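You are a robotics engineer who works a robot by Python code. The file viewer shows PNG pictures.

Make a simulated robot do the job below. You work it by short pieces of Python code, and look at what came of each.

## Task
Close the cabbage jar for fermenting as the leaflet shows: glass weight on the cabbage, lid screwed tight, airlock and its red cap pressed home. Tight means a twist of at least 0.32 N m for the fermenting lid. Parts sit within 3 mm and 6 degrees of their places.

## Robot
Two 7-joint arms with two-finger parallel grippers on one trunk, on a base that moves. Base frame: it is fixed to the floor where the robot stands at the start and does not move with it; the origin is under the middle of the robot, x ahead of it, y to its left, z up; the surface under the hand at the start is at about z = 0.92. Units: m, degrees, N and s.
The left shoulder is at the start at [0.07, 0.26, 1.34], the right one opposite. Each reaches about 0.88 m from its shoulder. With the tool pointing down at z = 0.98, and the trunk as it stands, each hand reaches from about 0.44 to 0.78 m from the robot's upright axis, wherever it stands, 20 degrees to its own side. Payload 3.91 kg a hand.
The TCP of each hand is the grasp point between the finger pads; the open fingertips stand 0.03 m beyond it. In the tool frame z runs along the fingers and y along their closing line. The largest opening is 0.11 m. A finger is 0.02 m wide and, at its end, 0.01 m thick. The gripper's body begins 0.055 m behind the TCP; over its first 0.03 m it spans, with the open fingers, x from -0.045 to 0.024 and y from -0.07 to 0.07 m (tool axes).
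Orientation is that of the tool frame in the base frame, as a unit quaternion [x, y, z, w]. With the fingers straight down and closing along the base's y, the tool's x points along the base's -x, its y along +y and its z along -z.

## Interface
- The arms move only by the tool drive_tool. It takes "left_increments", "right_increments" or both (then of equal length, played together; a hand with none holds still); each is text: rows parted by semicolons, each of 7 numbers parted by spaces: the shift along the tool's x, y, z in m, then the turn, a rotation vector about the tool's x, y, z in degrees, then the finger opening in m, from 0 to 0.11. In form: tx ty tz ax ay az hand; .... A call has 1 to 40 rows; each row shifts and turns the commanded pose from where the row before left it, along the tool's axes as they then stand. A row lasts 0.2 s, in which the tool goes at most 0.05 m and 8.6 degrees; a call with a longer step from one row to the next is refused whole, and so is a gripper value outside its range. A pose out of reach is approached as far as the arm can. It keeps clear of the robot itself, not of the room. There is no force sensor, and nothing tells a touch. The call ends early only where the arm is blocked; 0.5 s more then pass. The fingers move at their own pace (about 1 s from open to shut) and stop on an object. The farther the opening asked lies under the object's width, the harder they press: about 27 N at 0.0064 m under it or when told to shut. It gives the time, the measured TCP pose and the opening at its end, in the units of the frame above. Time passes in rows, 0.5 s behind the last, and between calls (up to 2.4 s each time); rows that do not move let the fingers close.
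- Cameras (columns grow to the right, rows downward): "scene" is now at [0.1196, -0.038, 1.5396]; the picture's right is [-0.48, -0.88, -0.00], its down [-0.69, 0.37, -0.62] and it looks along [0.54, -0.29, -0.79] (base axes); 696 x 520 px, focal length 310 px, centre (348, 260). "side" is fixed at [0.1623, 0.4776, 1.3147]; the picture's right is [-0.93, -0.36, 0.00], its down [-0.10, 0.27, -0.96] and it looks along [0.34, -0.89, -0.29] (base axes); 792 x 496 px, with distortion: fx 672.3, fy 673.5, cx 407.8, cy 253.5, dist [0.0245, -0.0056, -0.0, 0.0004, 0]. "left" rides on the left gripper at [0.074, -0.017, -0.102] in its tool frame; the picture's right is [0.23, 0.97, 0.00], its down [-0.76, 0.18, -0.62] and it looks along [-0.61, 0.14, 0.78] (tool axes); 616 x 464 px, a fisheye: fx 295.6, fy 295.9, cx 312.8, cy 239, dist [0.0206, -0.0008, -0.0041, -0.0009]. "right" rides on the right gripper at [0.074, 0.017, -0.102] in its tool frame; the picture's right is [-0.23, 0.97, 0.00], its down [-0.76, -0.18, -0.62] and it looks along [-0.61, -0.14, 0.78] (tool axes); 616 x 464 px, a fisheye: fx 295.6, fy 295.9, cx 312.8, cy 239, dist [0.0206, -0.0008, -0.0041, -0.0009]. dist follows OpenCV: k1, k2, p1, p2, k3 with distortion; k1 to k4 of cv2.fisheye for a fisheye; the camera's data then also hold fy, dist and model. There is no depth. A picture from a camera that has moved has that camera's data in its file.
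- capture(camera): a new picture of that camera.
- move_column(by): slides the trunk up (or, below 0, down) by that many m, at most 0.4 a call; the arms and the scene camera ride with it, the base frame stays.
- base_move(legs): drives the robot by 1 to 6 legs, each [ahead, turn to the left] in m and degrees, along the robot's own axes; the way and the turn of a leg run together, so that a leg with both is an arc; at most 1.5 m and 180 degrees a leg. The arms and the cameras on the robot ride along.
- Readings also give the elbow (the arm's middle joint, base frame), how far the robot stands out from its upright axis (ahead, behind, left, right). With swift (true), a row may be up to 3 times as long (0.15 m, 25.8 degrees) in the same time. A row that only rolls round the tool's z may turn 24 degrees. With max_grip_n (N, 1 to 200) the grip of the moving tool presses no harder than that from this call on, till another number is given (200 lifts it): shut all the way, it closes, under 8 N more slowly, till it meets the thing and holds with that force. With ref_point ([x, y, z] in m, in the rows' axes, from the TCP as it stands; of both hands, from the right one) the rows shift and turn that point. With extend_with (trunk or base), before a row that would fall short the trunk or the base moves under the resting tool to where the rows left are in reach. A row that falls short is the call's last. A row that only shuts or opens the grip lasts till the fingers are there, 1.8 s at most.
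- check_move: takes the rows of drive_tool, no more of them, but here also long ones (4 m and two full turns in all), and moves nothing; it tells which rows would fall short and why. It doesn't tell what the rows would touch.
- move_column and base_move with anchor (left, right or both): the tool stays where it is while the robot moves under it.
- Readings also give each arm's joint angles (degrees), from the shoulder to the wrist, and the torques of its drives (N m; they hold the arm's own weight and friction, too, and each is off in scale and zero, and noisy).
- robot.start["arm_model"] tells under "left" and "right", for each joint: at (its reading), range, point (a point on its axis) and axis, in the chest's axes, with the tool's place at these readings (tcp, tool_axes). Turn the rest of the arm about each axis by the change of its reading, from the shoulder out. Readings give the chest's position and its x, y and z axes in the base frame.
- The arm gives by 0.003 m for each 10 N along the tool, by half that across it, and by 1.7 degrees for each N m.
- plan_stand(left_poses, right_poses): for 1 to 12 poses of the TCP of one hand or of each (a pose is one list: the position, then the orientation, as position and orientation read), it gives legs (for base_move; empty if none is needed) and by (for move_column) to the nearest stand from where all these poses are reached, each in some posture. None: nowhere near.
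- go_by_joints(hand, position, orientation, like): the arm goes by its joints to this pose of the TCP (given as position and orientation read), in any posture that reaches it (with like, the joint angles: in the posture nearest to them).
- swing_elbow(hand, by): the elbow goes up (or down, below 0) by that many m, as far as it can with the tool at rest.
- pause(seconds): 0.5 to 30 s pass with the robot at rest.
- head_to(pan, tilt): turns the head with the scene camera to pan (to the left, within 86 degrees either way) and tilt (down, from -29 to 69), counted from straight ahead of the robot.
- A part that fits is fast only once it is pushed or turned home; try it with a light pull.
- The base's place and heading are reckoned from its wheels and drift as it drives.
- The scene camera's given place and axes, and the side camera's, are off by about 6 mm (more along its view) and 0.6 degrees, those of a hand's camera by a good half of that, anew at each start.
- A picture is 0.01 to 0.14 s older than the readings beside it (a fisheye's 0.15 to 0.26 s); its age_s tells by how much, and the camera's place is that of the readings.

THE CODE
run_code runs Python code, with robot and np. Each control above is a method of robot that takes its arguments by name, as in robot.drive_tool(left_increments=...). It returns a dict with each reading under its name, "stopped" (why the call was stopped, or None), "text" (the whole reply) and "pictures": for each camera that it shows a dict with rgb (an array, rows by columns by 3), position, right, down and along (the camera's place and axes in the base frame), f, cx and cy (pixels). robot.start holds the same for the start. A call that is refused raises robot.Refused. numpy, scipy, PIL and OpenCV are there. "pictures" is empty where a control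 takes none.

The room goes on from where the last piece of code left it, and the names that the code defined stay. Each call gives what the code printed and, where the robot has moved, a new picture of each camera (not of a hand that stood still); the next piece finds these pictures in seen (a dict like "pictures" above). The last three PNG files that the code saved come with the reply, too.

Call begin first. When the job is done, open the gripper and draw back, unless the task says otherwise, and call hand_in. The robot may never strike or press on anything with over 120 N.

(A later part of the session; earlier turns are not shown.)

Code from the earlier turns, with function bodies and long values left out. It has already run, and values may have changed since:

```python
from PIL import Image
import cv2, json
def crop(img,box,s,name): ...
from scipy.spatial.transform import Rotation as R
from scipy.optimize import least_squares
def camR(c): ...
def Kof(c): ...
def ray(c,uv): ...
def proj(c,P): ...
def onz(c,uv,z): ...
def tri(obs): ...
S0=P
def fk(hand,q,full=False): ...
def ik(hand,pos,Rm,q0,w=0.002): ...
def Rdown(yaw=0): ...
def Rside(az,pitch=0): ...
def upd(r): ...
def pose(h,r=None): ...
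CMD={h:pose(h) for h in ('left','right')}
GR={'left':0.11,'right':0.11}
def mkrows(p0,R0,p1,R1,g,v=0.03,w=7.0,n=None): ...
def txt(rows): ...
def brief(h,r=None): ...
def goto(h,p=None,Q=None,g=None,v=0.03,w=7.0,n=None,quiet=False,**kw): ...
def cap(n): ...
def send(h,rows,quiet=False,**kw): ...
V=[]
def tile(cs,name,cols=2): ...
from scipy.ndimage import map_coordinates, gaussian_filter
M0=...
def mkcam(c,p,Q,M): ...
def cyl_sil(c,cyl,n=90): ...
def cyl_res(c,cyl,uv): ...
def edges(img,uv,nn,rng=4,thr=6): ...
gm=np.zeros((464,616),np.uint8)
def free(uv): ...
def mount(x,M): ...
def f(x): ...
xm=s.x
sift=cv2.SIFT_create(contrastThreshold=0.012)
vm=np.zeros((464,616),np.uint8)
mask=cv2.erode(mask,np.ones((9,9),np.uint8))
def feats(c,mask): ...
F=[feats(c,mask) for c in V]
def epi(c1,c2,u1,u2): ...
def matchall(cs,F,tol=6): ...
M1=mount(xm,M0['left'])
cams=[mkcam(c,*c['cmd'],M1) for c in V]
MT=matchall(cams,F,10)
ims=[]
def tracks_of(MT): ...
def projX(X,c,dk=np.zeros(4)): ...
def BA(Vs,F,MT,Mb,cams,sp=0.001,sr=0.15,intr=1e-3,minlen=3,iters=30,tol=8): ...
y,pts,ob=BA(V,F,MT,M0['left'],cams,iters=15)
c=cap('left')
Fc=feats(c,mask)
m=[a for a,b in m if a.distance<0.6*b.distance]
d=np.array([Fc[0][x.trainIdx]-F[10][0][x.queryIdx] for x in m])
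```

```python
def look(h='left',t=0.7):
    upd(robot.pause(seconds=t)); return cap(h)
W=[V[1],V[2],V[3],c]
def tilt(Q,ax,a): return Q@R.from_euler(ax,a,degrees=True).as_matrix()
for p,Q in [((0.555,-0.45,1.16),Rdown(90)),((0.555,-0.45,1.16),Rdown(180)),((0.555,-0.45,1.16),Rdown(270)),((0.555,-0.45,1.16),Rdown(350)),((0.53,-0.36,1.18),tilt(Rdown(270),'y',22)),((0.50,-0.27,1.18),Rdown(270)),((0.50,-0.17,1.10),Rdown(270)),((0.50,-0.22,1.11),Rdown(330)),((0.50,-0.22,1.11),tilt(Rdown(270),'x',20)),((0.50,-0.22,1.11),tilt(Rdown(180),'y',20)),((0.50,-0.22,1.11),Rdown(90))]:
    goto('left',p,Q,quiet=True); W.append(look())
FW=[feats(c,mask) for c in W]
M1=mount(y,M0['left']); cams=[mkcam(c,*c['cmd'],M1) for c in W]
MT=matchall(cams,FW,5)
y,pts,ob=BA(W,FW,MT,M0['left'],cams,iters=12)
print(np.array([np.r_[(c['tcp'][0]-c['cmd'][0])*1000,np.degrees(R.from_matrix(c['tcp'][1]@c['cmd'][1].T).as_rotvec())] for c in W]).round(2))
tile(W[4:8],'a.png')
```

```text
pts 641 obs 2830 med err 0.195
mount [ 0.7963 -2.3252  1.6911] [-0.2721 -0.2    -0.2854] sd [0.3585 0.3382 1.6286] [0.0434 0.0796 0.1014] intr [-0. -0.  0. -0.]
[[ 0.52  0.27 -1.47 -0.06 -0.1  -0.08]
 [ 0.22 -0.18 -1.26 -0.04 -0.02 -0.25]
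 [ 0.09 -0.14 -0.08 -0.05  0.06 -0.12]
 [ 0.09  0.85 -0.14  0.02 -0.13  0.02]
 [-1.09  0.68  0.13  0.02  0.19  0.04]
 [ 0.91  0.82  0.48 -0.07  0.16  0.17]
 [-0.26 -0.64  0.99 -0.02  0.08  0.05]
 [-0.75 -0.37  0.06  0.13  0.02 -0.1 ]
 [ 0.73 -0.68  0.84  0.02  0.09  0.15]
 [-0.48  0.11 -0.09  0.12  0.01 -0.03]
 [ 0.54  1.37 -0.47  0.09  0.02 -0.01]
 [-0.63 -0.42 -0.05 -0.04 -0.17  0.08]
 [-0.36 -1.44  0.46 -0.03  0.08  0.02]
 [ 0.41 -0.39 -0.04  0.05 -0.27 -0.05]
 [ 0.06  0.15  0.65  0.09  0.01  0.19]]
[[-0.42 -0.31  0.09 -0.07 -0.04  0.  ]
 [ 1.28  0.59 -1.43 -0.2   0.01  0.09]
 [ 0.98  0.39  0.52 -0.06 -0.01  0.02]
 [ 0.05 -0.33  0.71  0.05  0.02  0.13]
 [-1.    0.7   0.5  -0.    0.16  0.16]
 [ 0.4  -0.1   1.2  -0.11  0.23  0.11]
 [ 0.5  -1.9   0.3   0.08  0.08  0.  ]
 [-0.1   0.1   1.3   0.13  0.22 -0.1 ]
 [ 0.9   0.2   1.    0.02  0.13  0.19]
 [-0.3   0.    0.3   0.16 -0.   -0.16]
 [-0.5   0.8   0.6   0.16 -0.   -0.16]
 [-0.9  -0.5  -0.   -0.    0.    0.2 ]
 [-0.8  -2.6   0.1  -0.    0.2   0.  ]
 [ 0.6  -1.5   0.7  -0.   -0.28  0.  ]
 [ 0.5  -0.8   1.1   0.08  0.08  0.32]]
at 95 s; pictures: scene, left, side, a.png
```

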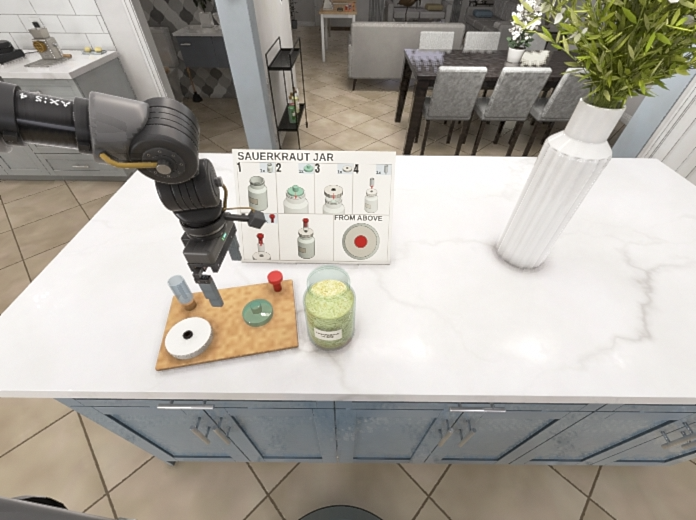

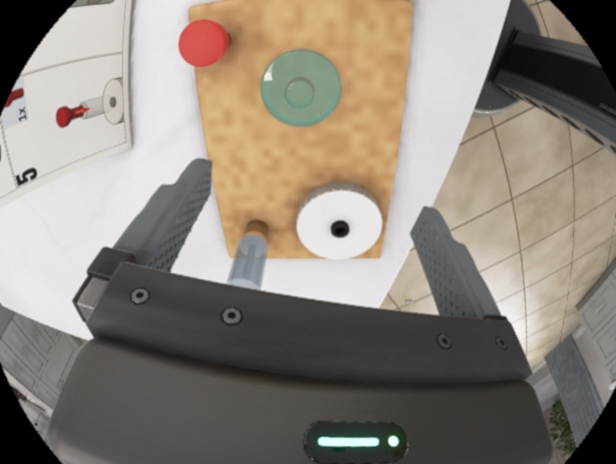

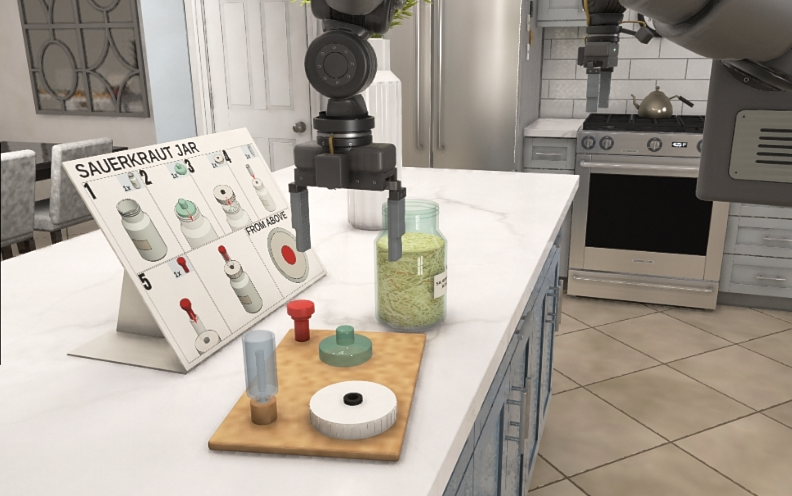

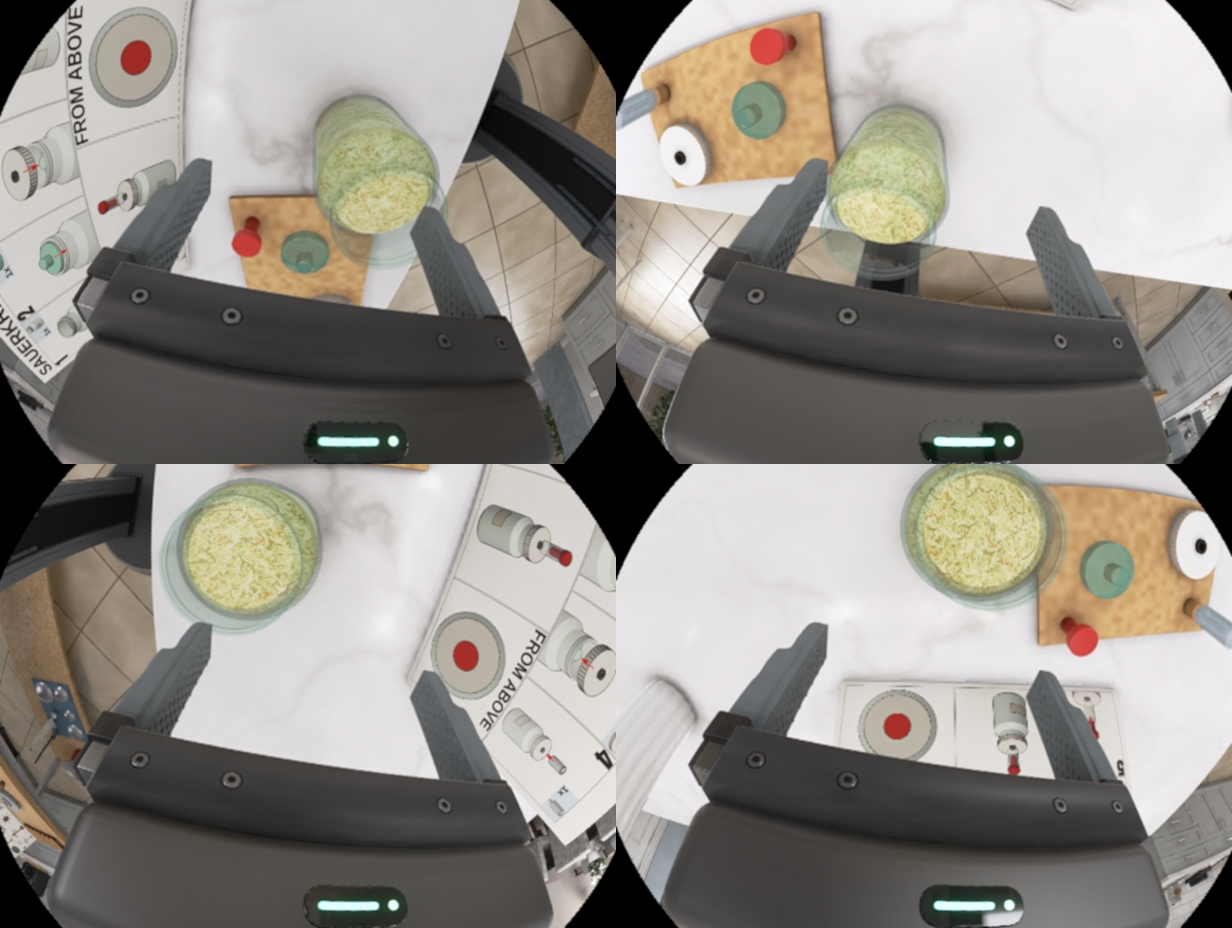

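```python
ML=mount(y,M0['left']); dd=y[10:].reshape(-1,6)
CW=[mkcam(c,c['cmd'][0]+d[:3],R.from_rotvec(d[3:]).as_matrix()@c['cmd'][1],ML) for c,d in zip(W,dd)]
sd=cap('side'); sc=cap('scene')
def cropa(img,box,s):
    im=Image.fromarray(img).crop(box); return np.array(im.resize((int(im.width*s),int(im.height*s)),Image.BICUBIC))
def enh(a,lo=120,hi=255): return np.clip((a.astype(float)-lo)/(hi-lo)*255,0,255).astype(np.uint8)
tile([enh(cropa(W[3]['rgb'],(180,30,380,230),3),90),enh(cropa(W[4]['rgb'],(280,80,480,280),3),90),enh(cropa(W[6]['rgb'],(140,0,340,200),3),90),enh(cropa(W[7]['rgb'],(270,0,470,200),3),90)],'a.png')
tile([cropa(S0['side']['rgb'],(330,170,470,350),4),cropa(sd['rgb'],(330,170,470,350),4)],'b.png')
print(onz(sd,(383,311),0.92),onz(sd,(411,323),0.92))
```

```text
[ 0.5552 -0.439   0.92  ] [ 0.4963 -0.4088  0.92  ]
at 95 s; pictures: a.png, b.png
```

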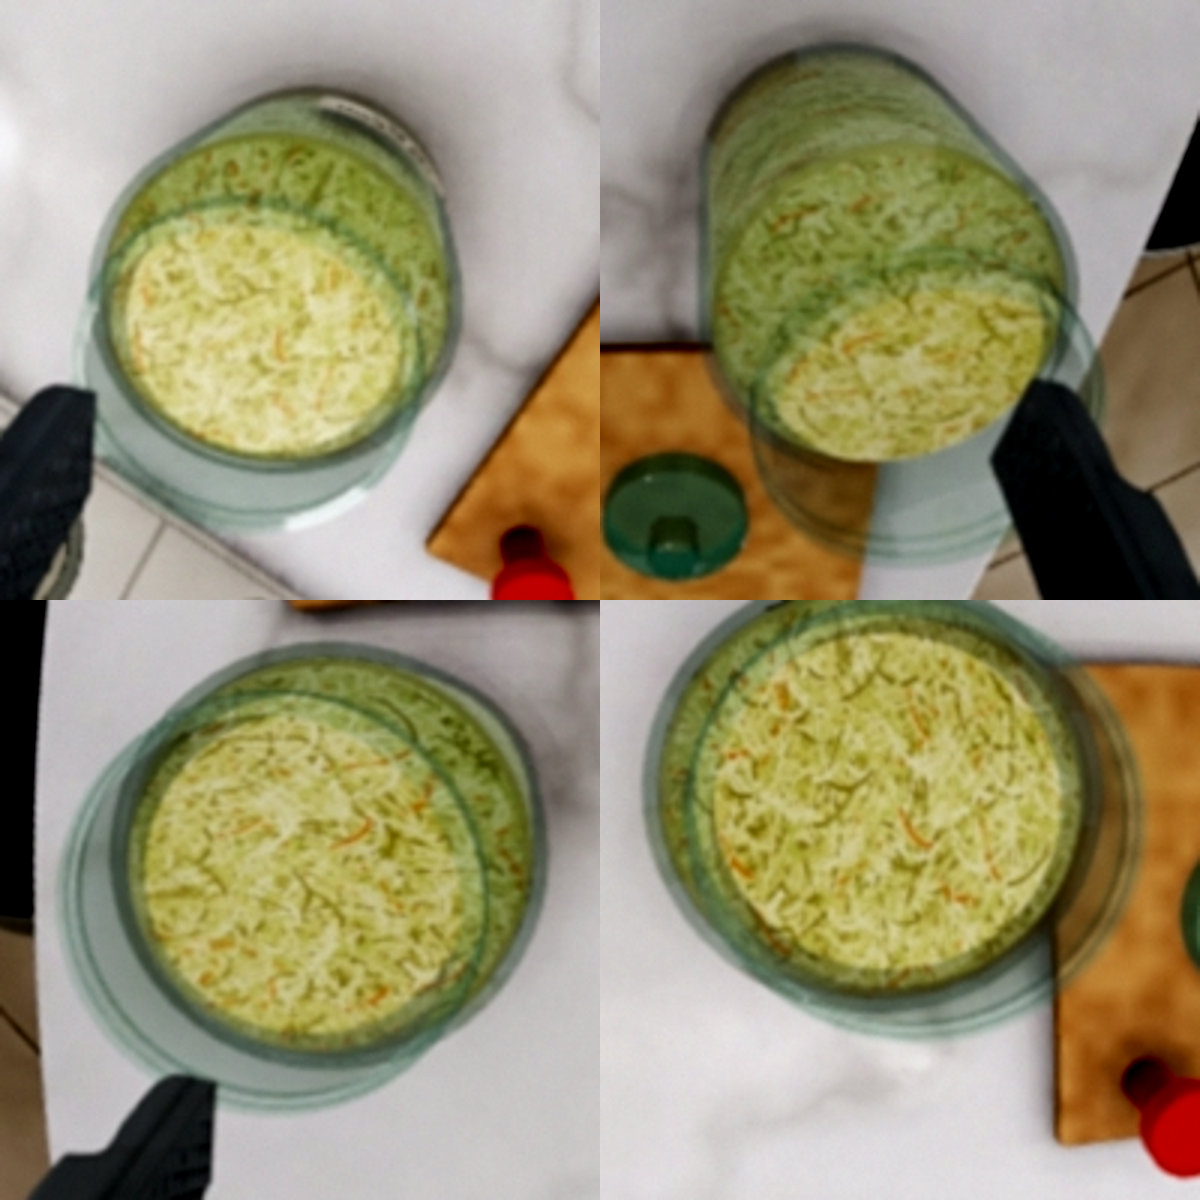

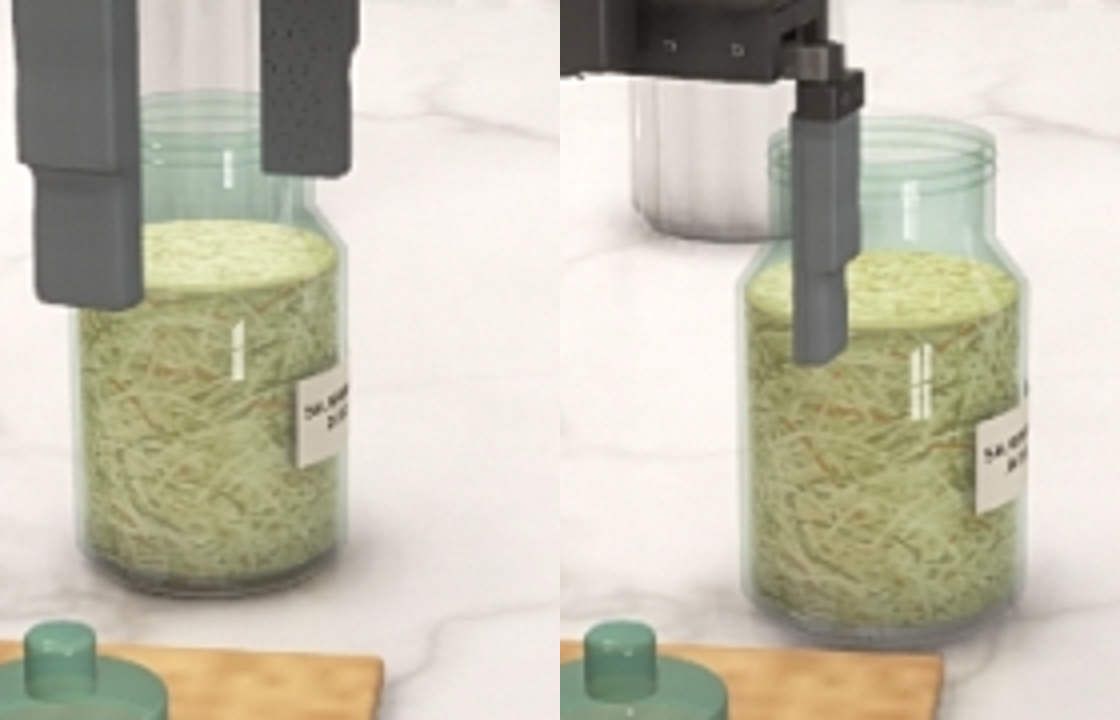

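```python
def chan(c,k):
    a=gaussian_filter(c['rgb'].astype(float),(0.6,0.6,0)); r_,g_,b_=a[...,0],a[...,1],a[...,2]
    return {'white':b_-0.6*r_,'dark':-(r_+g_+b_)/3,'green':g_-r_,'red':r_-1.3*g_,'blue':b_-r_,'negr':-r_,'cab':g_-b_,'bright':(r_+g_+b_)/3}[k]
def fitcyl(cs,cyl,k,freep=(0,1,2,3,4),side=None,rngs=(6,3,2),thr=6,n=90,fm=None,verbose=True):
    cyl=np.array(cyl,float); ims=[chan(c,k) for c in cs]; freep=list(freep)
    for rng in rngs:
        E=[]
        for c,im in zip(cs,ims):
            uv,nn,far=cyl_sil(c,cyl,n); e,ok=edges(im,uv,nn,rng,thr)
            if c.get('model')=='fisheye': ok&=(fm or free)(uv)
            if side=='far': ok&=far
            if side=='near': ok&=~far
            E.append(e[ok])
        def g(x):
            cc=cyl.copy();cc[freep]=x; return cc
        s=least_squares(lambda x:np.concatenate([cyl_res(c,g(x),e) for c,e in zip(cs,E) if len(e)]),cyl[freep],loss='cauchy',f_scale=0.5,x_scale=0.001); cyl=g(s.x)
    if verbose: print(k,cyl.round(4),'n',[len(e) for e in E],'med',np.median(np.abs(s.fun)).round(2))
    return cyl
def circ(c,x,y,z,rad,n=120):
    a=np.linspace(0,2*np.pi,n); return proj(c,np.c_[x+rad*np.cos(a),y+rad*np.sin(a),np.full(n,z)])
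def over(c,circles,box,s,lo=0,dots=True):
    im=enh(cropa(c['rgb'],box,s),lo).copy()
    for q in circles:
        uv=circ(c,*q,60) if len(q)==4 else proj(c,np.array(q).reshape(1,3))
        for u in (uv+0.5-box[:2])*s-0.5:
            if np.isfinite(u).all() and abs(u).max()<1e4: cv2.circle(im,(int(round(u[0])),int(round(u[1]))),1 if len(q)==4 else 3,(255,0,255),-1)
    return im
def boxat(c,p,hw,hh=None):
    u=proj(c,np.array(p,float)).round().astype(int); hh=hh or hw; return (u[0]-hw,u[1]-hh,u[0]+hw,u[1]+hh)
B=[CW[i] for i in (0,1,2,3,5,7,10,11,12,13,14)]
lid=fitcyl(B,(0.449,-0.112,0.932,0.950,0.047),'white')
grom=fitcyl(B,(lid[0],lid[1],lid[3],lid[3]+0.005,0.010),'dark',thr=20)
wt=fitcyl(B,(0.522,-0.248,0.932,0.948,0.035),'green')
red=fitcyl(B,(0.604,-0.277,0.968,0.980,0.018),'red')
oi,op,ou,e=ob
sel=(np.hypot(pts[:,0]-0.5,pts[:,1]+0.2)<0.12); print('board z',np.median(pts[sel,2]),sel.sum())
sel=(np.hypot(pts[:,0]-0.496,pts[:,1]+0.415)<0.04)&(pts[:,2]>1.0); print('cabbage z',np.percentile(pts[sel,2],[10,50,90]),sel.sum())
sel=(np.abs(pts[:,2]-0.92)<0.02)&(pts[:,1]<-0.38)&(pts[:,0]<0.69); print('counter z',np.percentile(pts[sel,2],[10,50,90]),sel.sum())
J=[CW[i] for i in (4,5,6,7,8)]
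jb=fitcyl(J,(0.497,-0.416,0.928,1.04,0.052),'negr',rngs=(8,4,2))
rim=fitcyl(J,(jb[0],jb[1],1.08,1.095,0.042),'negr',side='far',freep=(0,1,3,4),rngs=(8,4,2),thr=4)
tile([over(c,[(jb[0],jb[1],jb[2],jb[4]),(jb[0],jb[1],jb[3],jb[4]),(rim[0],rim[1],rim[3],rim[4])],boxat(c,(jb[0],jb[1],1.05),100),3,90) for c in J[:4]],'a.png')
```

```text
white [ 0.4482 -0.1126  0.9329  0.9503  0.047 ] n [80, 77, 69, 69, 67, 75, 74, 54, 49, 39, 78] med 0.17
dark [ 0.4482 -0.1127  0.9508  0.9544  0.0102] n [90, 90, 90, 90, 90, 90, 90, 90, 52, 0, 90] med 0.1
green [ 0.5215 -0.2467  0.9337  0.9483  0.0346] n [90, 90, 90, 77, 90, 90, 90, 90, 90, 90, 90] med 0.1
red [ 0.6022 -0.2764  0.9716  0.9828  0.0183] n [51, 56, 90, 83, 81, 83, 90, 90, 23, 81, 83] med 0.21
board z 0.9320246761744835 162
cabbage z [1.0445 1.0448 1.0453] 88
counter z [0.905  0.9195 0.9242] 7
negr [ 0.4951 -0.422   0.9256  1.0449  0.0547] n [65, 58, 88, 69, 51] med 0.15
negr [ 0.4951 -0.422   1.08    1.0956  0.0427] n [27, 16, 55, 75, 16] med 0.27
at 95 s; pictures: a.png
```

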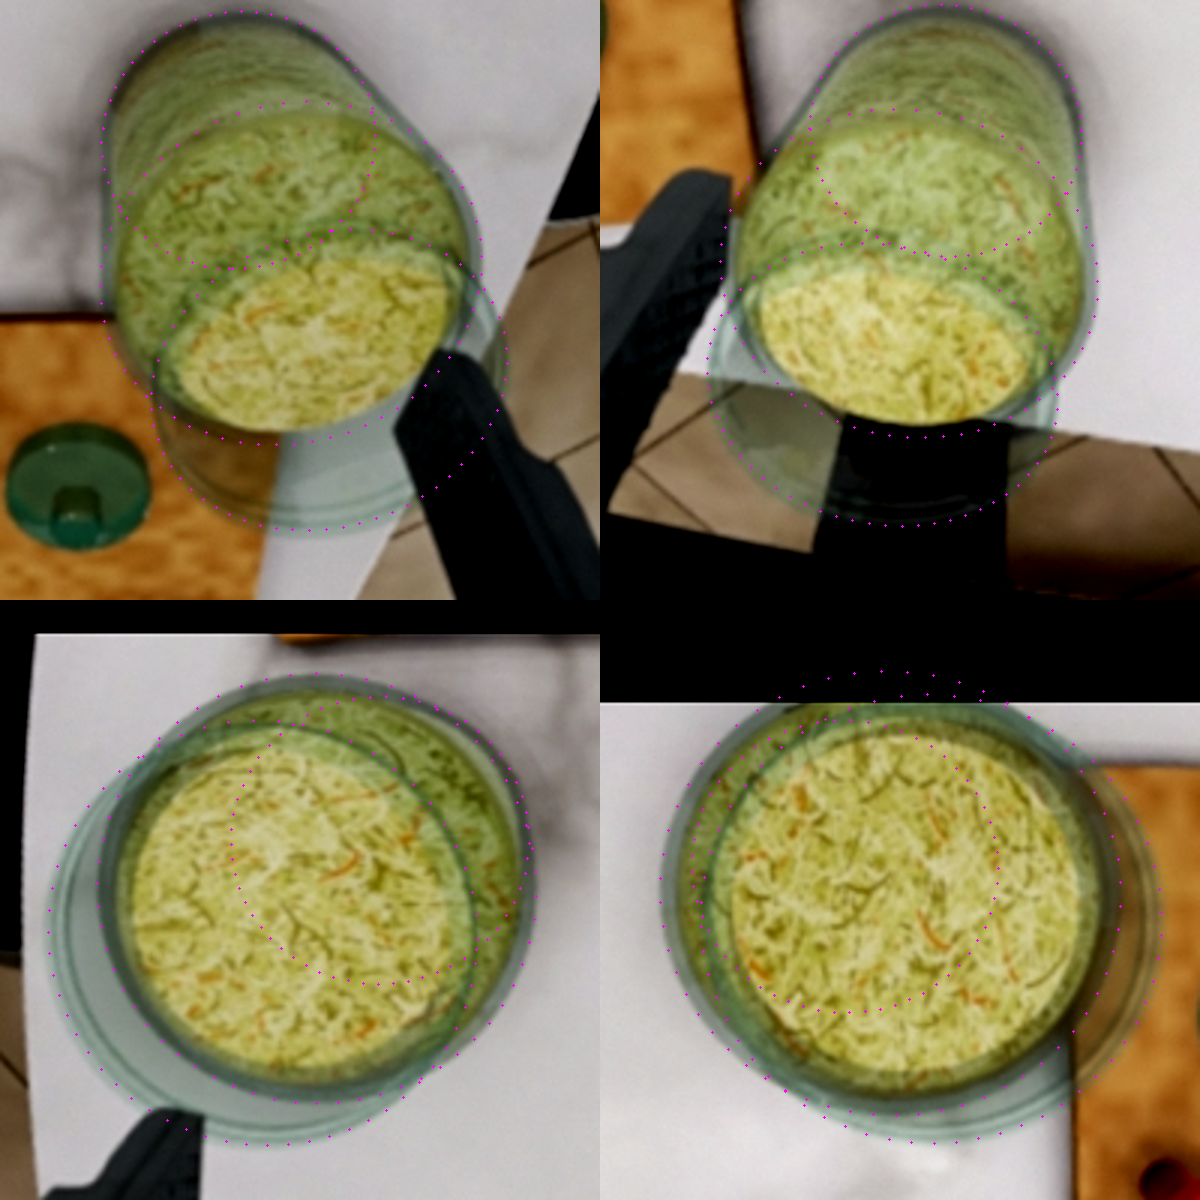

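```python
air=fitcyl([CW[i] for i in (0,1,2,10,11,12,14)],(0.540,-0.075,0.962,1.026,0.0175),'blue',rngs=(8,4,2),thr=4)
knob=fitcyl(B,(wt[0],wt[1],0.948,0.968,0.0115),'negr',freep=(3,4),thr=3)
stem=fitcyl(B,(red[0],red[1],0.932,0.965,0.010),'red',side='near',freep=(2,4))
# side camera refinement from the fitted outlines
def movecam(c,x):
    d=dict(c); d['position']=c['position']+x[:3]; Rc=R.from_rotvec(x[3:6]).as_matrix()@camR(c); d['right'],d['down'],d['along']=Rc.T; return d
def fitcam(c,items,rngs=(6,3,2),sp=0.008,sr=0.012,x=None):
    x=np.zeros(6) if x is None else x
    for rng in rngs:
        cc=movecam(c,x);E=[]
        for cyl,k,side in items:
            uv,nn,far=cyl_sil(cc,cyl); e,ok=edges(chan(c,k),uv,nn,rng,6)
            if side=='far': ok&=far
            if side=='near': ok&=~far
            E.append(e[ok])
        s=least_squares(lambda x:np.concatenate([cyl_res(movecam(c,x),it[0],e) for it,e in zip(items,E) if len(e)]+[x[:3]/sp,x[3:]/sr]),x,loss='cauchy',f_scale=0.7,x_scale=0.001); x=s.x
    print('cam',x[:3]*1000,np.degrees(x[3:]),[len(e) for e in E],np.median(np.abs(s.fun)).round(2)); return x
xs=fitcam(sd,[(lid,'white',None),(grom,'dark',None),(wt,'green',None),(red,'red',None),(rim,'negr','far')])
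sdc=movecam(sd,xs)
cs=[(air[0],air[1],air[2],air[4]),(air[0],air[1],air[3],air[4]),(wt[0],wt[1],knob[3],knob[4]),(wt[0],wt[1],wt[3],wt[4]),(lid[0],lid[1],lid[3],lid[4]),(lid[0],lid[1],lid[2],lid[4]),(red[0],red[1],red[3],red[4]),(red[0],red[1],0.932,stem[4]),(rim[0],rim[1],rim[3],rim[4]),(rim[0],rim[1],1.0448,0.051),(rim[0],rim[1],1.06,0.042)]
Image.fromarray(over(sdc,cs,(230,190,460,450),5)).save('a.png')
tile([over(CW[i],cs[:2],boxat(CW[i],(air[0],air[1],1.0),50),6) for i in (1,2,10,11)],'b.png')
```

```text
blue [ 0.5375 -0.0753  0.965   1.0288  0.017 ] n [42, 42, 82, 89, 88, 27, 43] med 0.21
negr [ 0.5215 -0.2467  0.948   0.9729  0.011 ] n [85, 89, 81, 51, 55, 58, 73, 90, 90, 90, 90] med 0.6
red [ 0.6022 -0.2764  0.933   0.965   0.01  ] n [30, 14, 44, 44, 43, 43, 43, 43, 27, 39, 33] med 0.16
cam [-2.1266 -3.3462 -1.3857] [ 0.4754 -0.733  -0.5125] [90, 90, 81, 80, 35] 0.34
at 95 s; pictures: a.png, b.png
```

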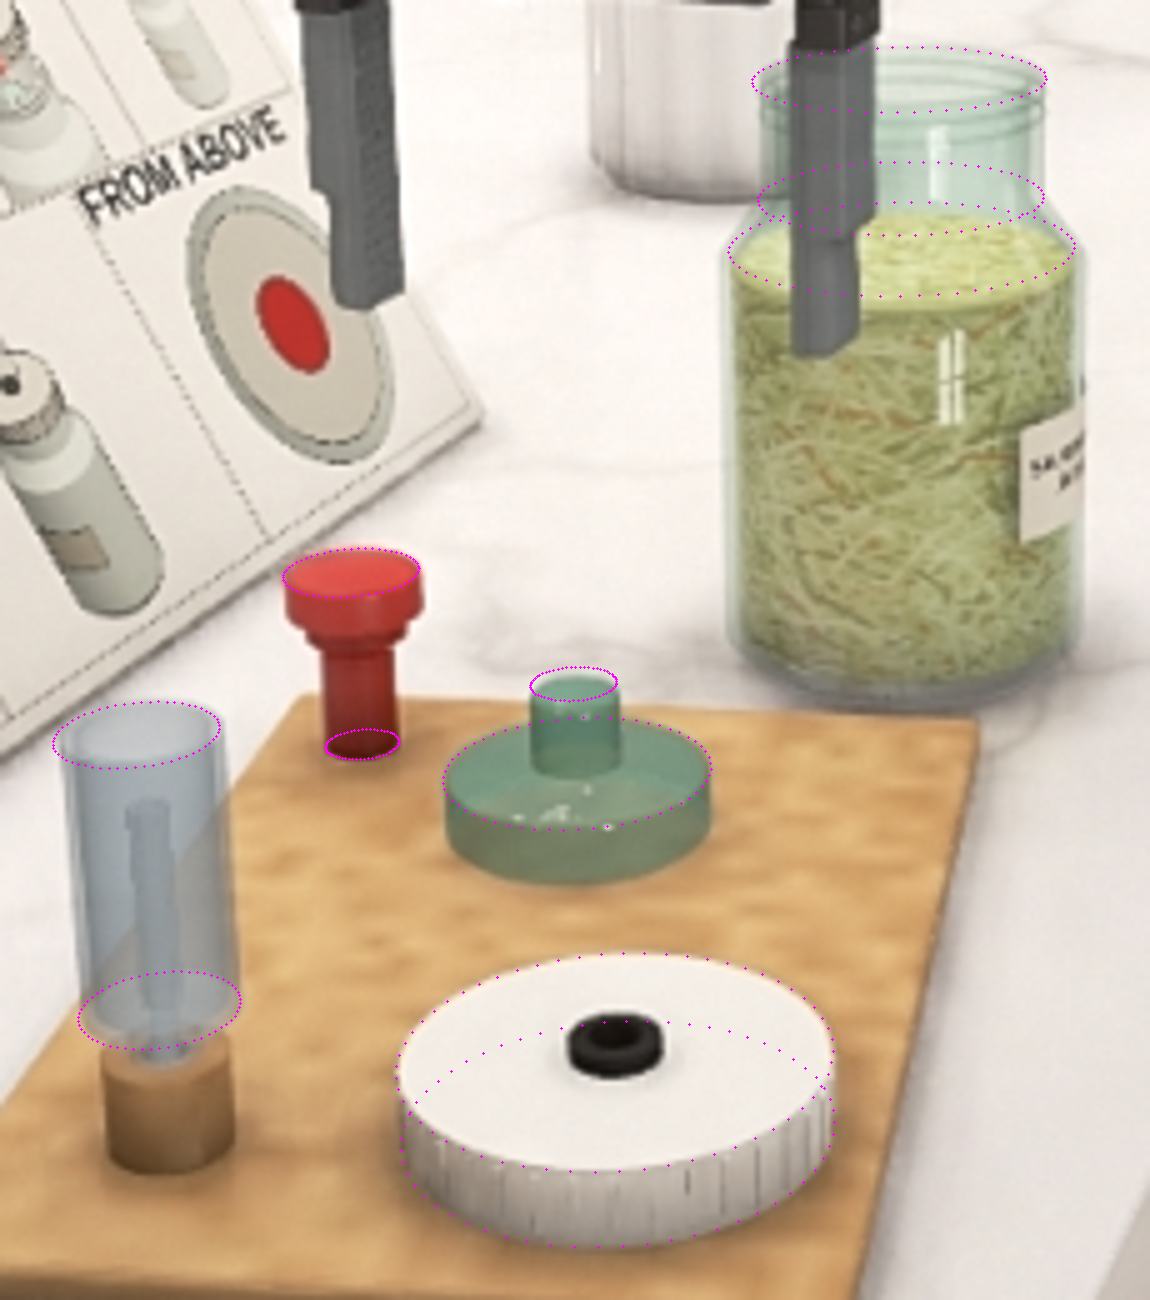

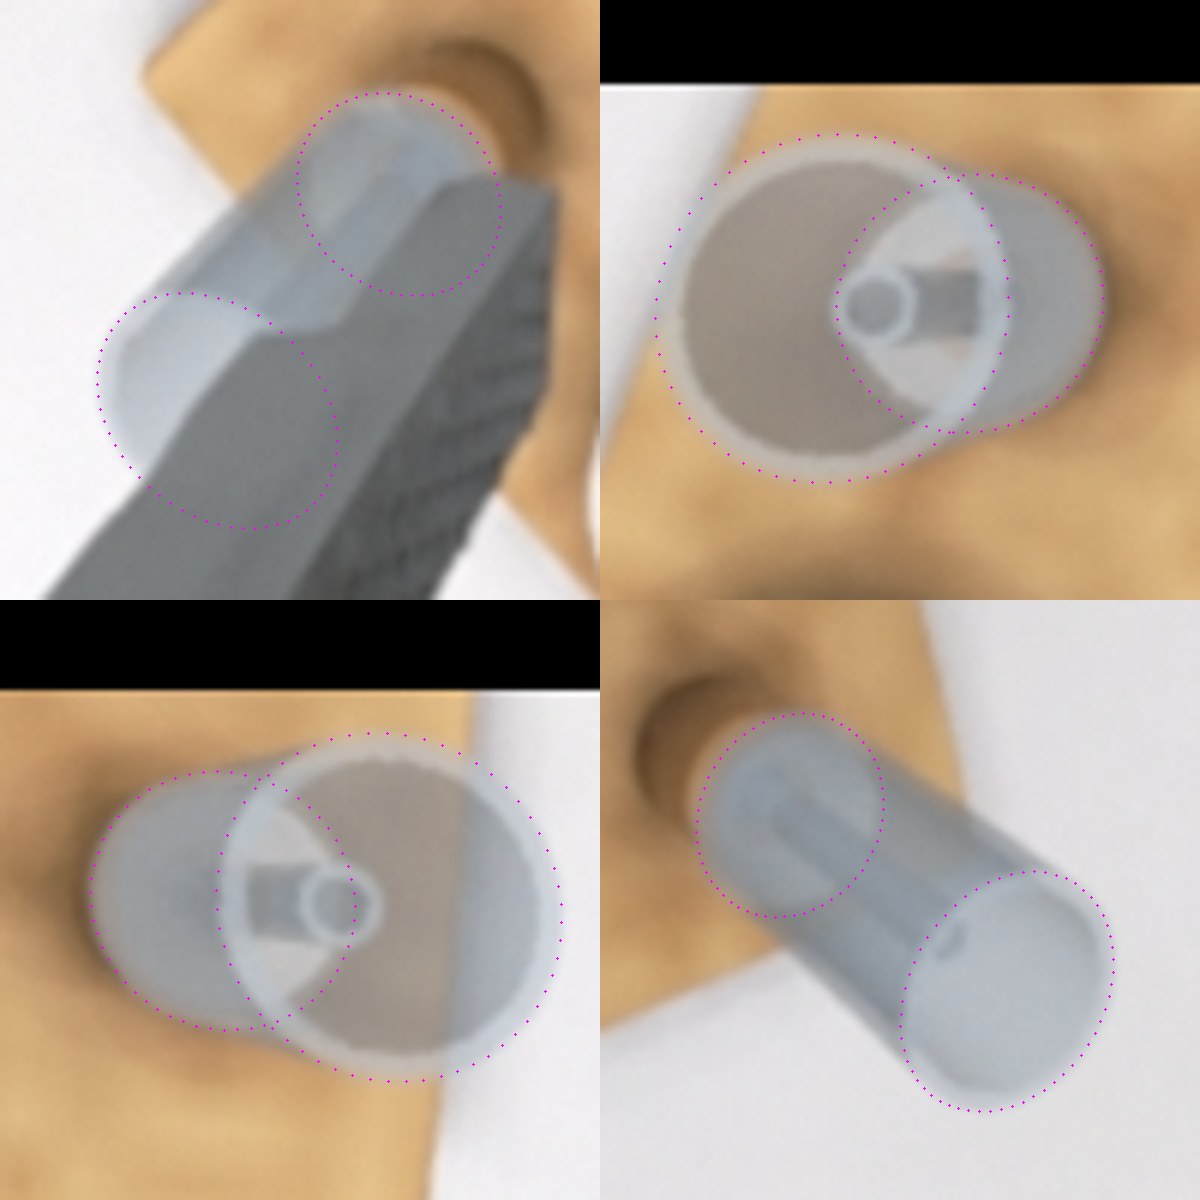

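```python
goto('left',(wt[0],wt[1],1.09),Rdown(285),g=0.05,quiet=True)
goto('left',(wt[0],wt[1],1.01),v=0.02,quiet=True)
goto('left',(wt[0],wt[1],0.983),v=0.008)
c=look(); cc=mkcam(c,*c['cmd'],ML)
def side(): return movecam(cap('side'),xs)
s_=side(); p,Q=CMD['left']
tips=[p+Q@np.array([a,b,0.03]) for a in (-.01,.01) for b in (-.025,.025)]
cs=[(wt[0],wt[1],0.971,0.011),(wt[0],wt[1],wt[3],wt[4])]+tips
tile([over(cc,cs,boxat(cc,(wt[0],wt[1],0.96),100),3),over(s_,cs,boxat(s_,(wt[0],wt[1],0.97),50),6)],'a.png')
```

```text
STOPPED clock: 97.8
left_position: [0.5081, -0.2337, 1.1017]
left_orientation: [-0.153, 0.988, 0.001, -0.001]
left_gripper_width: 0.0506
left_joint angles: [124.6, 27.0, -146.3, 109.5, -44.7, 17.3, -172.8]
left_joint torques: [19.37, -2.33, 4.21, -2.33, 0.05, -0.17, 0.03]
left_elbow: [0.3781, -0.09, 1.5144]
left hand out of reach, approached as far as the arm can: row 11 (row 11: joint 3, 7 at its end (1 is at the shoulder); short by 0.001 m and 3.0 degrees)
right_position: [0.2906, -0.9876, 1.2261]
right_orientation: [0.051, 0.999, 0.0, 0.0]
right_gripper_width: 0.11
right_joint angles: [-13.6, 122.7, 15.9, 122.4, -71.5, 26.2, 135.3]
right_joint torques: [9.29, 12.32, 4.54, -2.24, 0.05, 0.15, 0.07]
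right_elbow: [0.0571, -1.0546, 1.5378]
left joints allow a turn about the tool's z of: [0.0, -350.0]
trunk travel left (down, up): [-0.85, 0.09]
robot x, y, heading: [-0.0301, -0.4683, -5.7]
stands out: [0.559, 0.284, 0.494, 0.659]
chest position: [-0.0305, -0.4683, 1.3393]
chest axes: [[0.9949, -0.1009, 0.0001], [0.1009, 0.9949, 0.0005], [-0.0001, -0.0005, 1.0]]
head pan, tilt: [7.9, 44.9]
Traceback (most recent call last):
  File "code18", line 2, in <module>
    goto('left',(wt[0],wt[1],1.09),Rdown(285),g=0.05,quiet=True)
    ~~~~^^^^^^^^^^^^^^^^^^^^^^^^^^^^^^^^^^^^^^^^^^^^^^^^^^^^^^^^
  File "code6", line 33, in goto
    return send(h,mkrows(p0,Q0,p,Q,g,v,w,n),quiet,**kw)
  File "code7", line 11, in send
    print('STOPPED',r['text']); CMD[h]=pose(h); raise RuntimeError('move fell short')
                                                ^^^^^^^^^^^^^^^^^^^^^^^^^^^^^^^^^^^^^
RuntimeError: move fell short
at 98 s; pictures: scene, left, side
```

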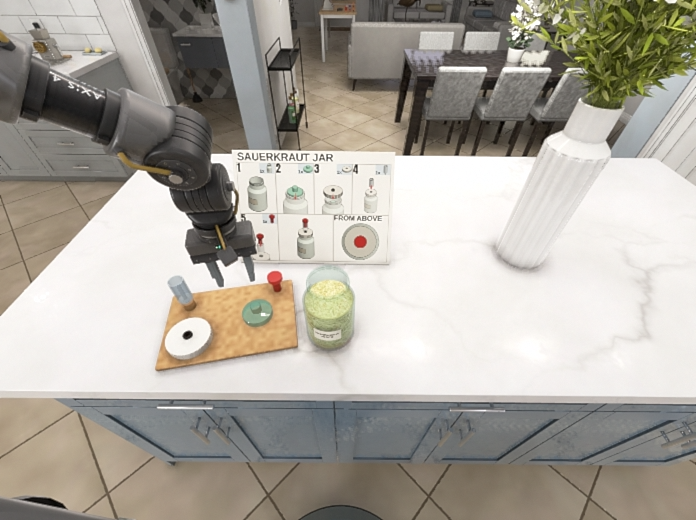

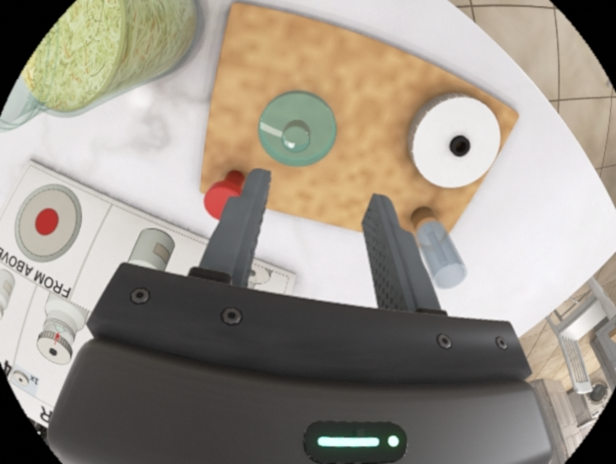

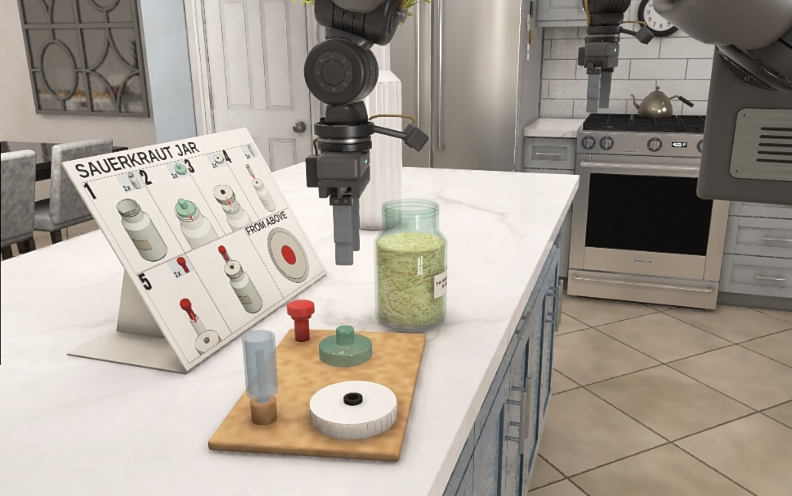

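```python
# map with descriptors
oi,op,ou,e=ob
good=np.linalg.norm(e,axis=1)<0.8
MAPd=[];MAPp=[]
for i,j,u,g in zip(oi,op,ou,good):
    P_=pts[j]
    if not g or (np.hypot(P_[0]-0.52,P_[1]+0.43)<0.11 and P_[2]>0.925): continue
    if P_[0]<0.33 and P_[2]>0.05: continue
    k=np.where(np.abs(FW[i][0]-u).sum(1)<1e-6)[0]
    for kk in k: MAPd.append(FW[i][1][kk]);MAPp.append(j)
MAPd=np.array(MAPd);MAPp=np.array(MAPp);print(len(MAPd),len(set(MAPp)))
def locate(c,M,msk=None,sp=0.003,sr=0.3,tol=12,p0=None):
    uv,d=feats(c,mask if msk is None else msk); p,Q=p0 or c['cmd']; cc=mkcam(c,p,Q,M)
    pr=proj(cc,pts[MAPp]); D=np.sqrt(np.maximum(2-2*d@MAPd.T,0)); near=np.linalg.norm(uv[:,None]-pr[None],axis=2)<tol
    D2=np.where(near,D,9); k=D2.argmin(1); ok=(D2.min(1)<0.36)&(D2.min(1)<=D.min(1)*1.15)
    U=uv[ok];X=pts[MAPp[k[ok]]]
    def pq(x): return p+x[:3],R.from_rotvec(x[3:]).as_matrix()@Q
    x=np.zeros(6)
    for fs in (4,1.5,0.6):
        def f(x):
            e=(proj(mkcam(c,*pq(x),M),X)-U); n=np.linalg.norm(e,axis=1,keepdims=True)+1e-9
            return np.r_[(e/n*fs*np.sqrt(np.log1p((n/fs)**2))).ravel()/0.5,x[:3]/sp,x[3:]/np.radians(sr)]
        s=least_squares(f,x,x_scale=0.001);x=s.x
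    e=np.linalg.norm(proj(mkcam(c,*pq(x),M),X)-U,axis=1); sd_=np.sqrt(np.diag(np.linalg.inv(s.jac.T@s.jac)))
    print('loc n',len(U),'inl',(e<1).sum(),'dp',(x[:3]*1000).round(1),'dr',np.degrees(x[3:]).round(2),'sd',(sd_[:3]*1000).round(1))
    c['loc']=pq(x); return mkcam(c,*pq(x),M)
def yaw_of(Q): return np.degrees(np.arctan2(-Q[1,0],-Q[0,0]))%360
def gy(p=None,yaw=None,h='left',**kw):
    # move with the yaw counted 0..360 (never through the wrist's end)
    p0,Q0=CMD[h]; y0=yaw_of(Q0); p=p0 if p is None else np.array(p,float); yaw=y0 if yaw is None else yaw
    g=kw.pop('g',GR[h]); v=kw.pop('v',0.03); w=kw.pop('w',7.0)
    k=int(abs(yaw-y0)//120)+1; rows=[];pa,Qa=p0,Q0
    for i in range(1,k+1):
        pb=p0+(p-p0)*i/k;Qb=Rdown(y0+(yaw-y0)*i/k); rows+=mkrows(pa,Qa,pb,Qb,g,v,w);pa,Qa=pb,Qb
    return send(h,rows,**kw)
GR['left']=0.05
gy((wt[0],wt[1],1.10),100); c1=look(); locate(c1,ML,sp=0.01,sr=3,tol=25)
gy((wt[0],wt[1],1.10),285); c2=look(); locate(c2,ML,sp=0.01,sr=3,tol=25); brief('left')
```

```text
2439 461
left p [ 0.5215 -0.2459  1.1005] err mm [0.  0.8 0.5] rot err [-0.12 -0.5  -0.02] w 0.0506 
   q [110.4, 34.8, -118.8, 104.1, -69.4, 11.7, -97.0] tau [20.03, -2.17, 5.57, -1.64, 0.1, -0.2, 0.02] chest z 1.3383 stopped None
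loc n 134 inl 95 dp [0.1 1.  0.6] dr [-0.11 -0.59 -0.25] sd [0.1 0.2 0.2]
left p [ 0.5237 -0.2449  1.1018] err mm [2.2 1.8 1.8] rot err [ 0.13 -0.39  0.11] w 0.0506 
   q [110.0, 34.6, -118.1, 103.4, -70.4, 11.9, 87.7] tau [20.37, -2.23, 5.52, -1.3, 0.01, -0.19, 0.02] chest z 1.3382 stopped None
loc n 164 inl 139 dp [1.3 1.9 1. ] dr [ 0.1  -0.22 -0.06] sd [0.2 0.2 0.2]
left p [ 0.524  -0.2448  1.1015] err mm [2.5 1.9 1.5] rot err [ 0.13 -0.39 -0.05] w 0.0506 
   q [110.0, 34.6, -118.1, 103.3, -70.4, 11.9, 87.5] tau [20.65, -2.34, 5.94, -0.72, 0.06, -0.14, -0.08] chest z 1.3382 stopped None
at 108 s; pictures: scene, left, side
```

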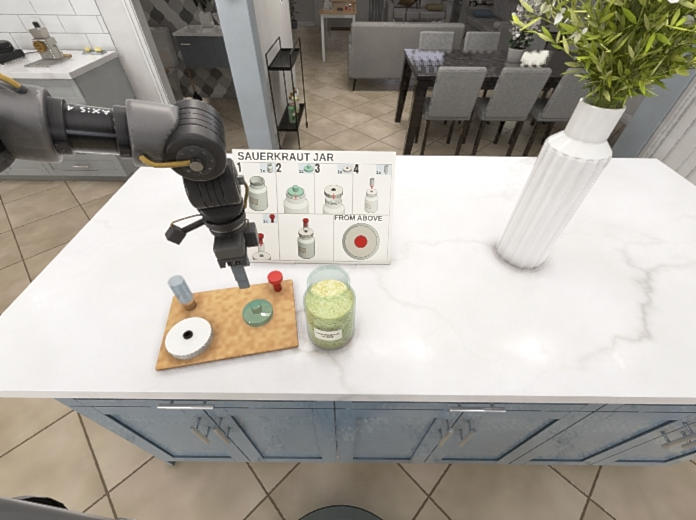

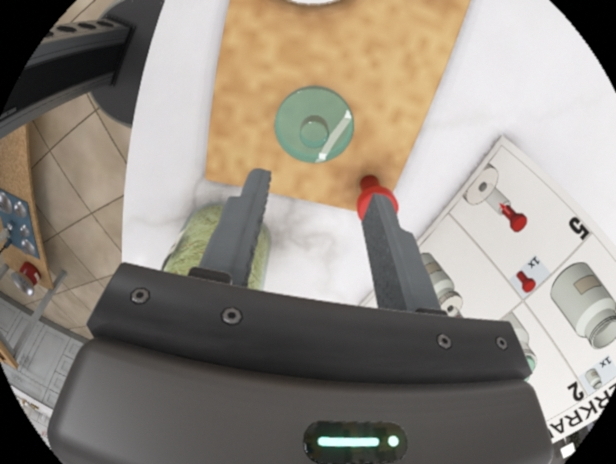

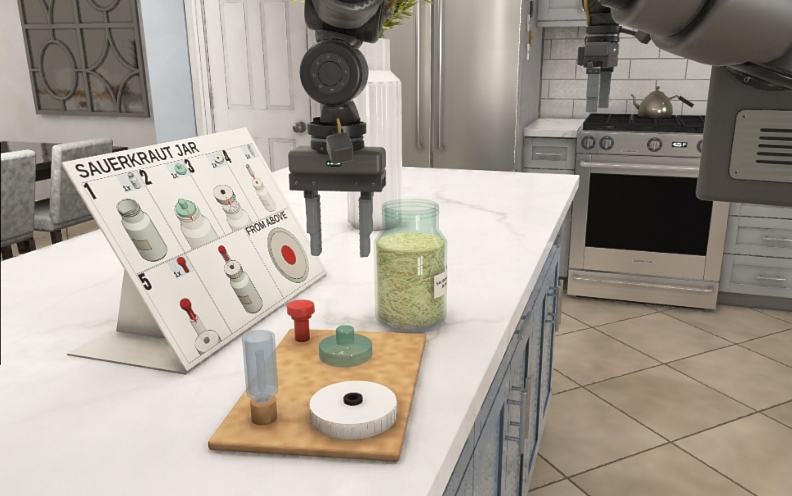

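```python
def nudge(h,dp=(0,0,0),dr=(0,0,0)):
    p,Q=CMD[h]; CMD[h]=(p+np.array(dp)/1000,R.from_rotvec(np.radians(dr)).as_matrix()@Q)
nudge('left',(0.9,1.5,0.9),(0,-0.4,-0.1))
gy((wt[0],wt[1],1.01),285,v=0.02,quiet=True)
c=look(); cc=locate(c,ML)
gy((wt[0],wt[1],0.983),285,v=0.008)
c=look(); cc=locate(c,ML)
def side(): return movecam(cap('side'),xs)
s_=side(); p,Q=c['loc']
tips=[p+Q@np.array([a,b,0.03]) for a in (-.01,.01) for b in (-.025,.025)]
cs=[(wt[0],wt[1],0.971,0.011),(wt[0],wt[1],wt[3],wt[4])]+tips
tile([over(cc,cs,boxat(cc,(wt[0],wt[1],0.96),100),3),over(s_,cs,boxat(s_,(wt[0],wt[1],0.97),50),6)],'a.png')
```

```text
loc n 118 inl 78 dp [ 1.4 -0.5  0.3] dr [ 0.09 -0.21 -0.08] sd [0.1 0.1 0.1]
left p [ 0.5211 -0.2459  0.9823] err mm [-0.4  0.8 -0.7] rot err [ 0.14  0.18 -0.05] w 0.0506 
   q [96.4, 32.5, -121.5, 97.0, -61.8, 2.2, 84.3] tau [21.29, -0.97, 5.24, -0.56, 0.17, -0.2, 0.01] chest z 1.338 stopped None
loc n 90 inl 58 dp [ 0.9  0.4 -0.8] dr [ 0.11  0.25 -0.04] sd [0.1 0.1 0.1]
at 112 s; pictures: scene, left, side, a.png
```

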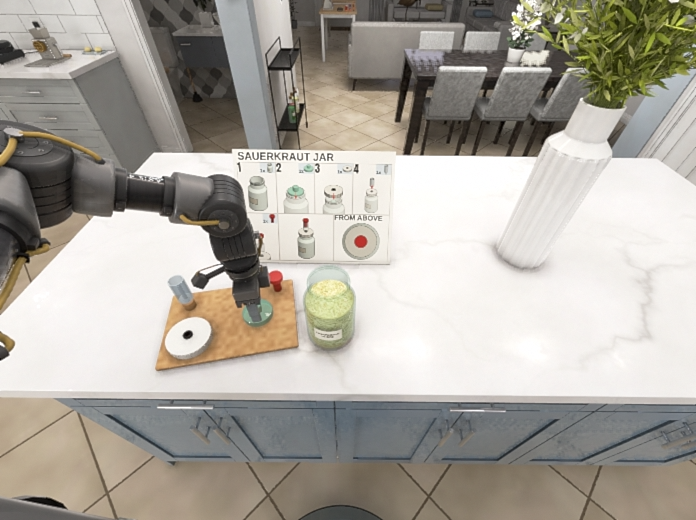

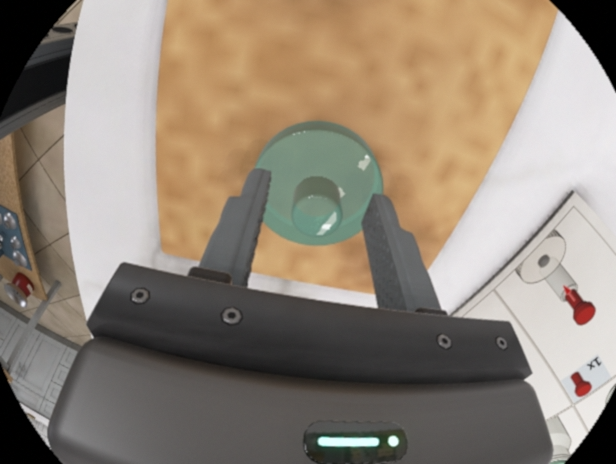

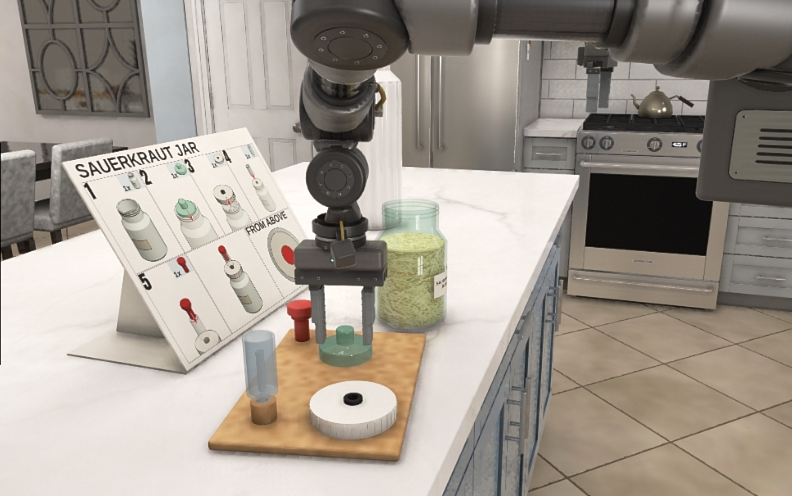

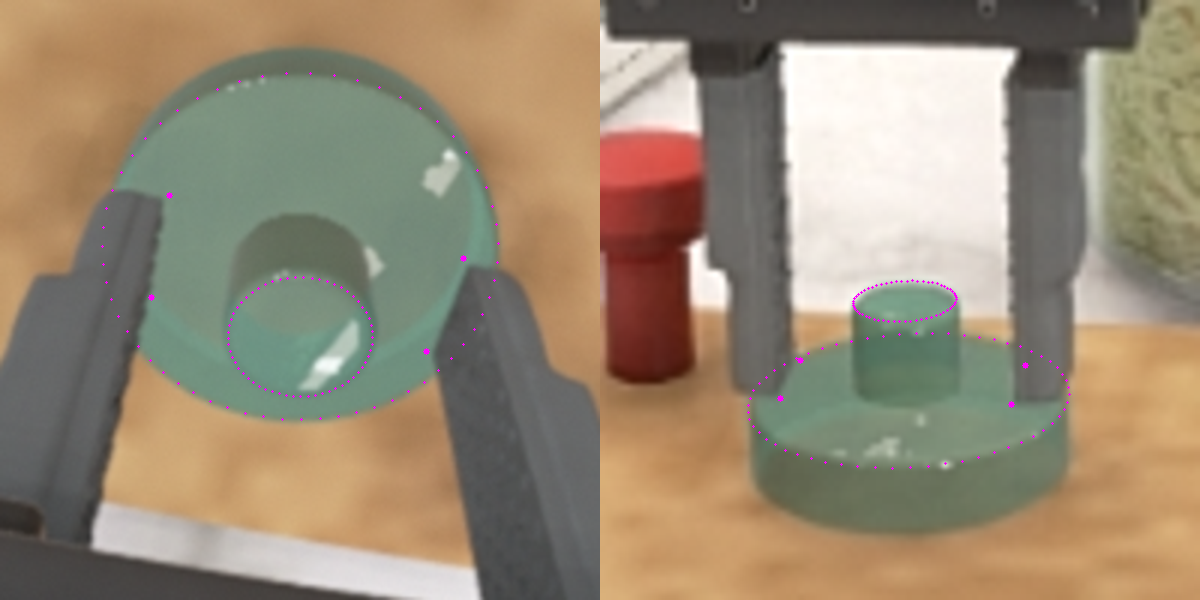

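```python
nudge('left',(0.9,0,-0.3))
gy((wt[0],wt[1],0.982),285,quiet=True)
goto('left',g=0.0,max_grip_n=25); upd(robot.pause(seconds=0.5)); brief('left')
c=look(); locate(c,ML); zgrip_w=c['loc'][0][2]
gy((wt[0],wt[1],1.00),285,v=0.006,quiet=True)
gy((wt[0],wt[1],1.18),285,v=0.025)
gy((jb[0],jb[1]-0.03,1.18),285,v=0.025)
c=look(); cc=locate(c,ML)
s_=side()
cs=[(jb[0],jb[1],jb[3],jb[4]),(rim[0],rim[1],rim[3],rim[4])]
tile([over(cc,cs,boxat(cc,(jb[0],jb[1],1.07),100),3),over(s_,cs,boxat(s_,(jb[0],jb[1],1.09),60),5)],'a.png')
```

```text
left p [ 0.5208 -0.2465  0.982 ] err mm [-0.7  0.2  0. ] rot err [ 0.23  0.11 -0.05] w 0.0231 
   q [96.3, 32.5, -121.4, 97.3, -61.8, 1.9, 84.5] tau [21.82, 0.28, 5.45, 0.23, 0.18, -0.07, 0.07] chest z 1.338 stopped None
left p [ 0.5208 -0.2465  0.982 ] err mm [-0.7  0.2  0. ] rot err [ 0.23  0.11 -0.05] w 0.0231 
   q [96.3, 32.5, -121.4, 97.3, -61.8, 1.9, 84.5] tau [21.29, -0.63, 5.34, 0.28, 0.19, -0.07, 0.0] chest z 1.338 stopped None
loc n 82 inl 59 dp [-0.2 -0.  -0.2] dr [ 0.13  0.11 -0.04] sd [0.1 0.1 0.1]
left p [ 0.5212 -0.2448  1.1833] err mm [-0.3  1.9  3.3] rot err [ 0.14  0.18 -0.05] w 0.0231 
   q [120.6, 33.6, -119.1, 103.3, -73.7, 22.1, 87.2] tau [20.16, -2.73, 6.3, -2.56, 0.06, -0.14, -0.08] chest z 1.3388 stopped None
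left p [ 0.4933 -0.4504  1.1815] err mm [-1.8  1.6  1.5] rot err [-0.27  0.21 -0.05] w 0.0231 
   q [116.4, 8.0, -110.5, 95.0, -71.0, 24.8, 107.3] tau [21.82, 2.0, 6.01, -2.6, 0.23, -0.19, -0.01] chest z 1.3386 stopped None
loc n 88 inl 71 dp [-1.2  0.7  1.7] dr [-0.15  0.24 -0.02] sd [0.6 0.6 0.3]
at 121 s; pictures: scene, left, side, a.png
```

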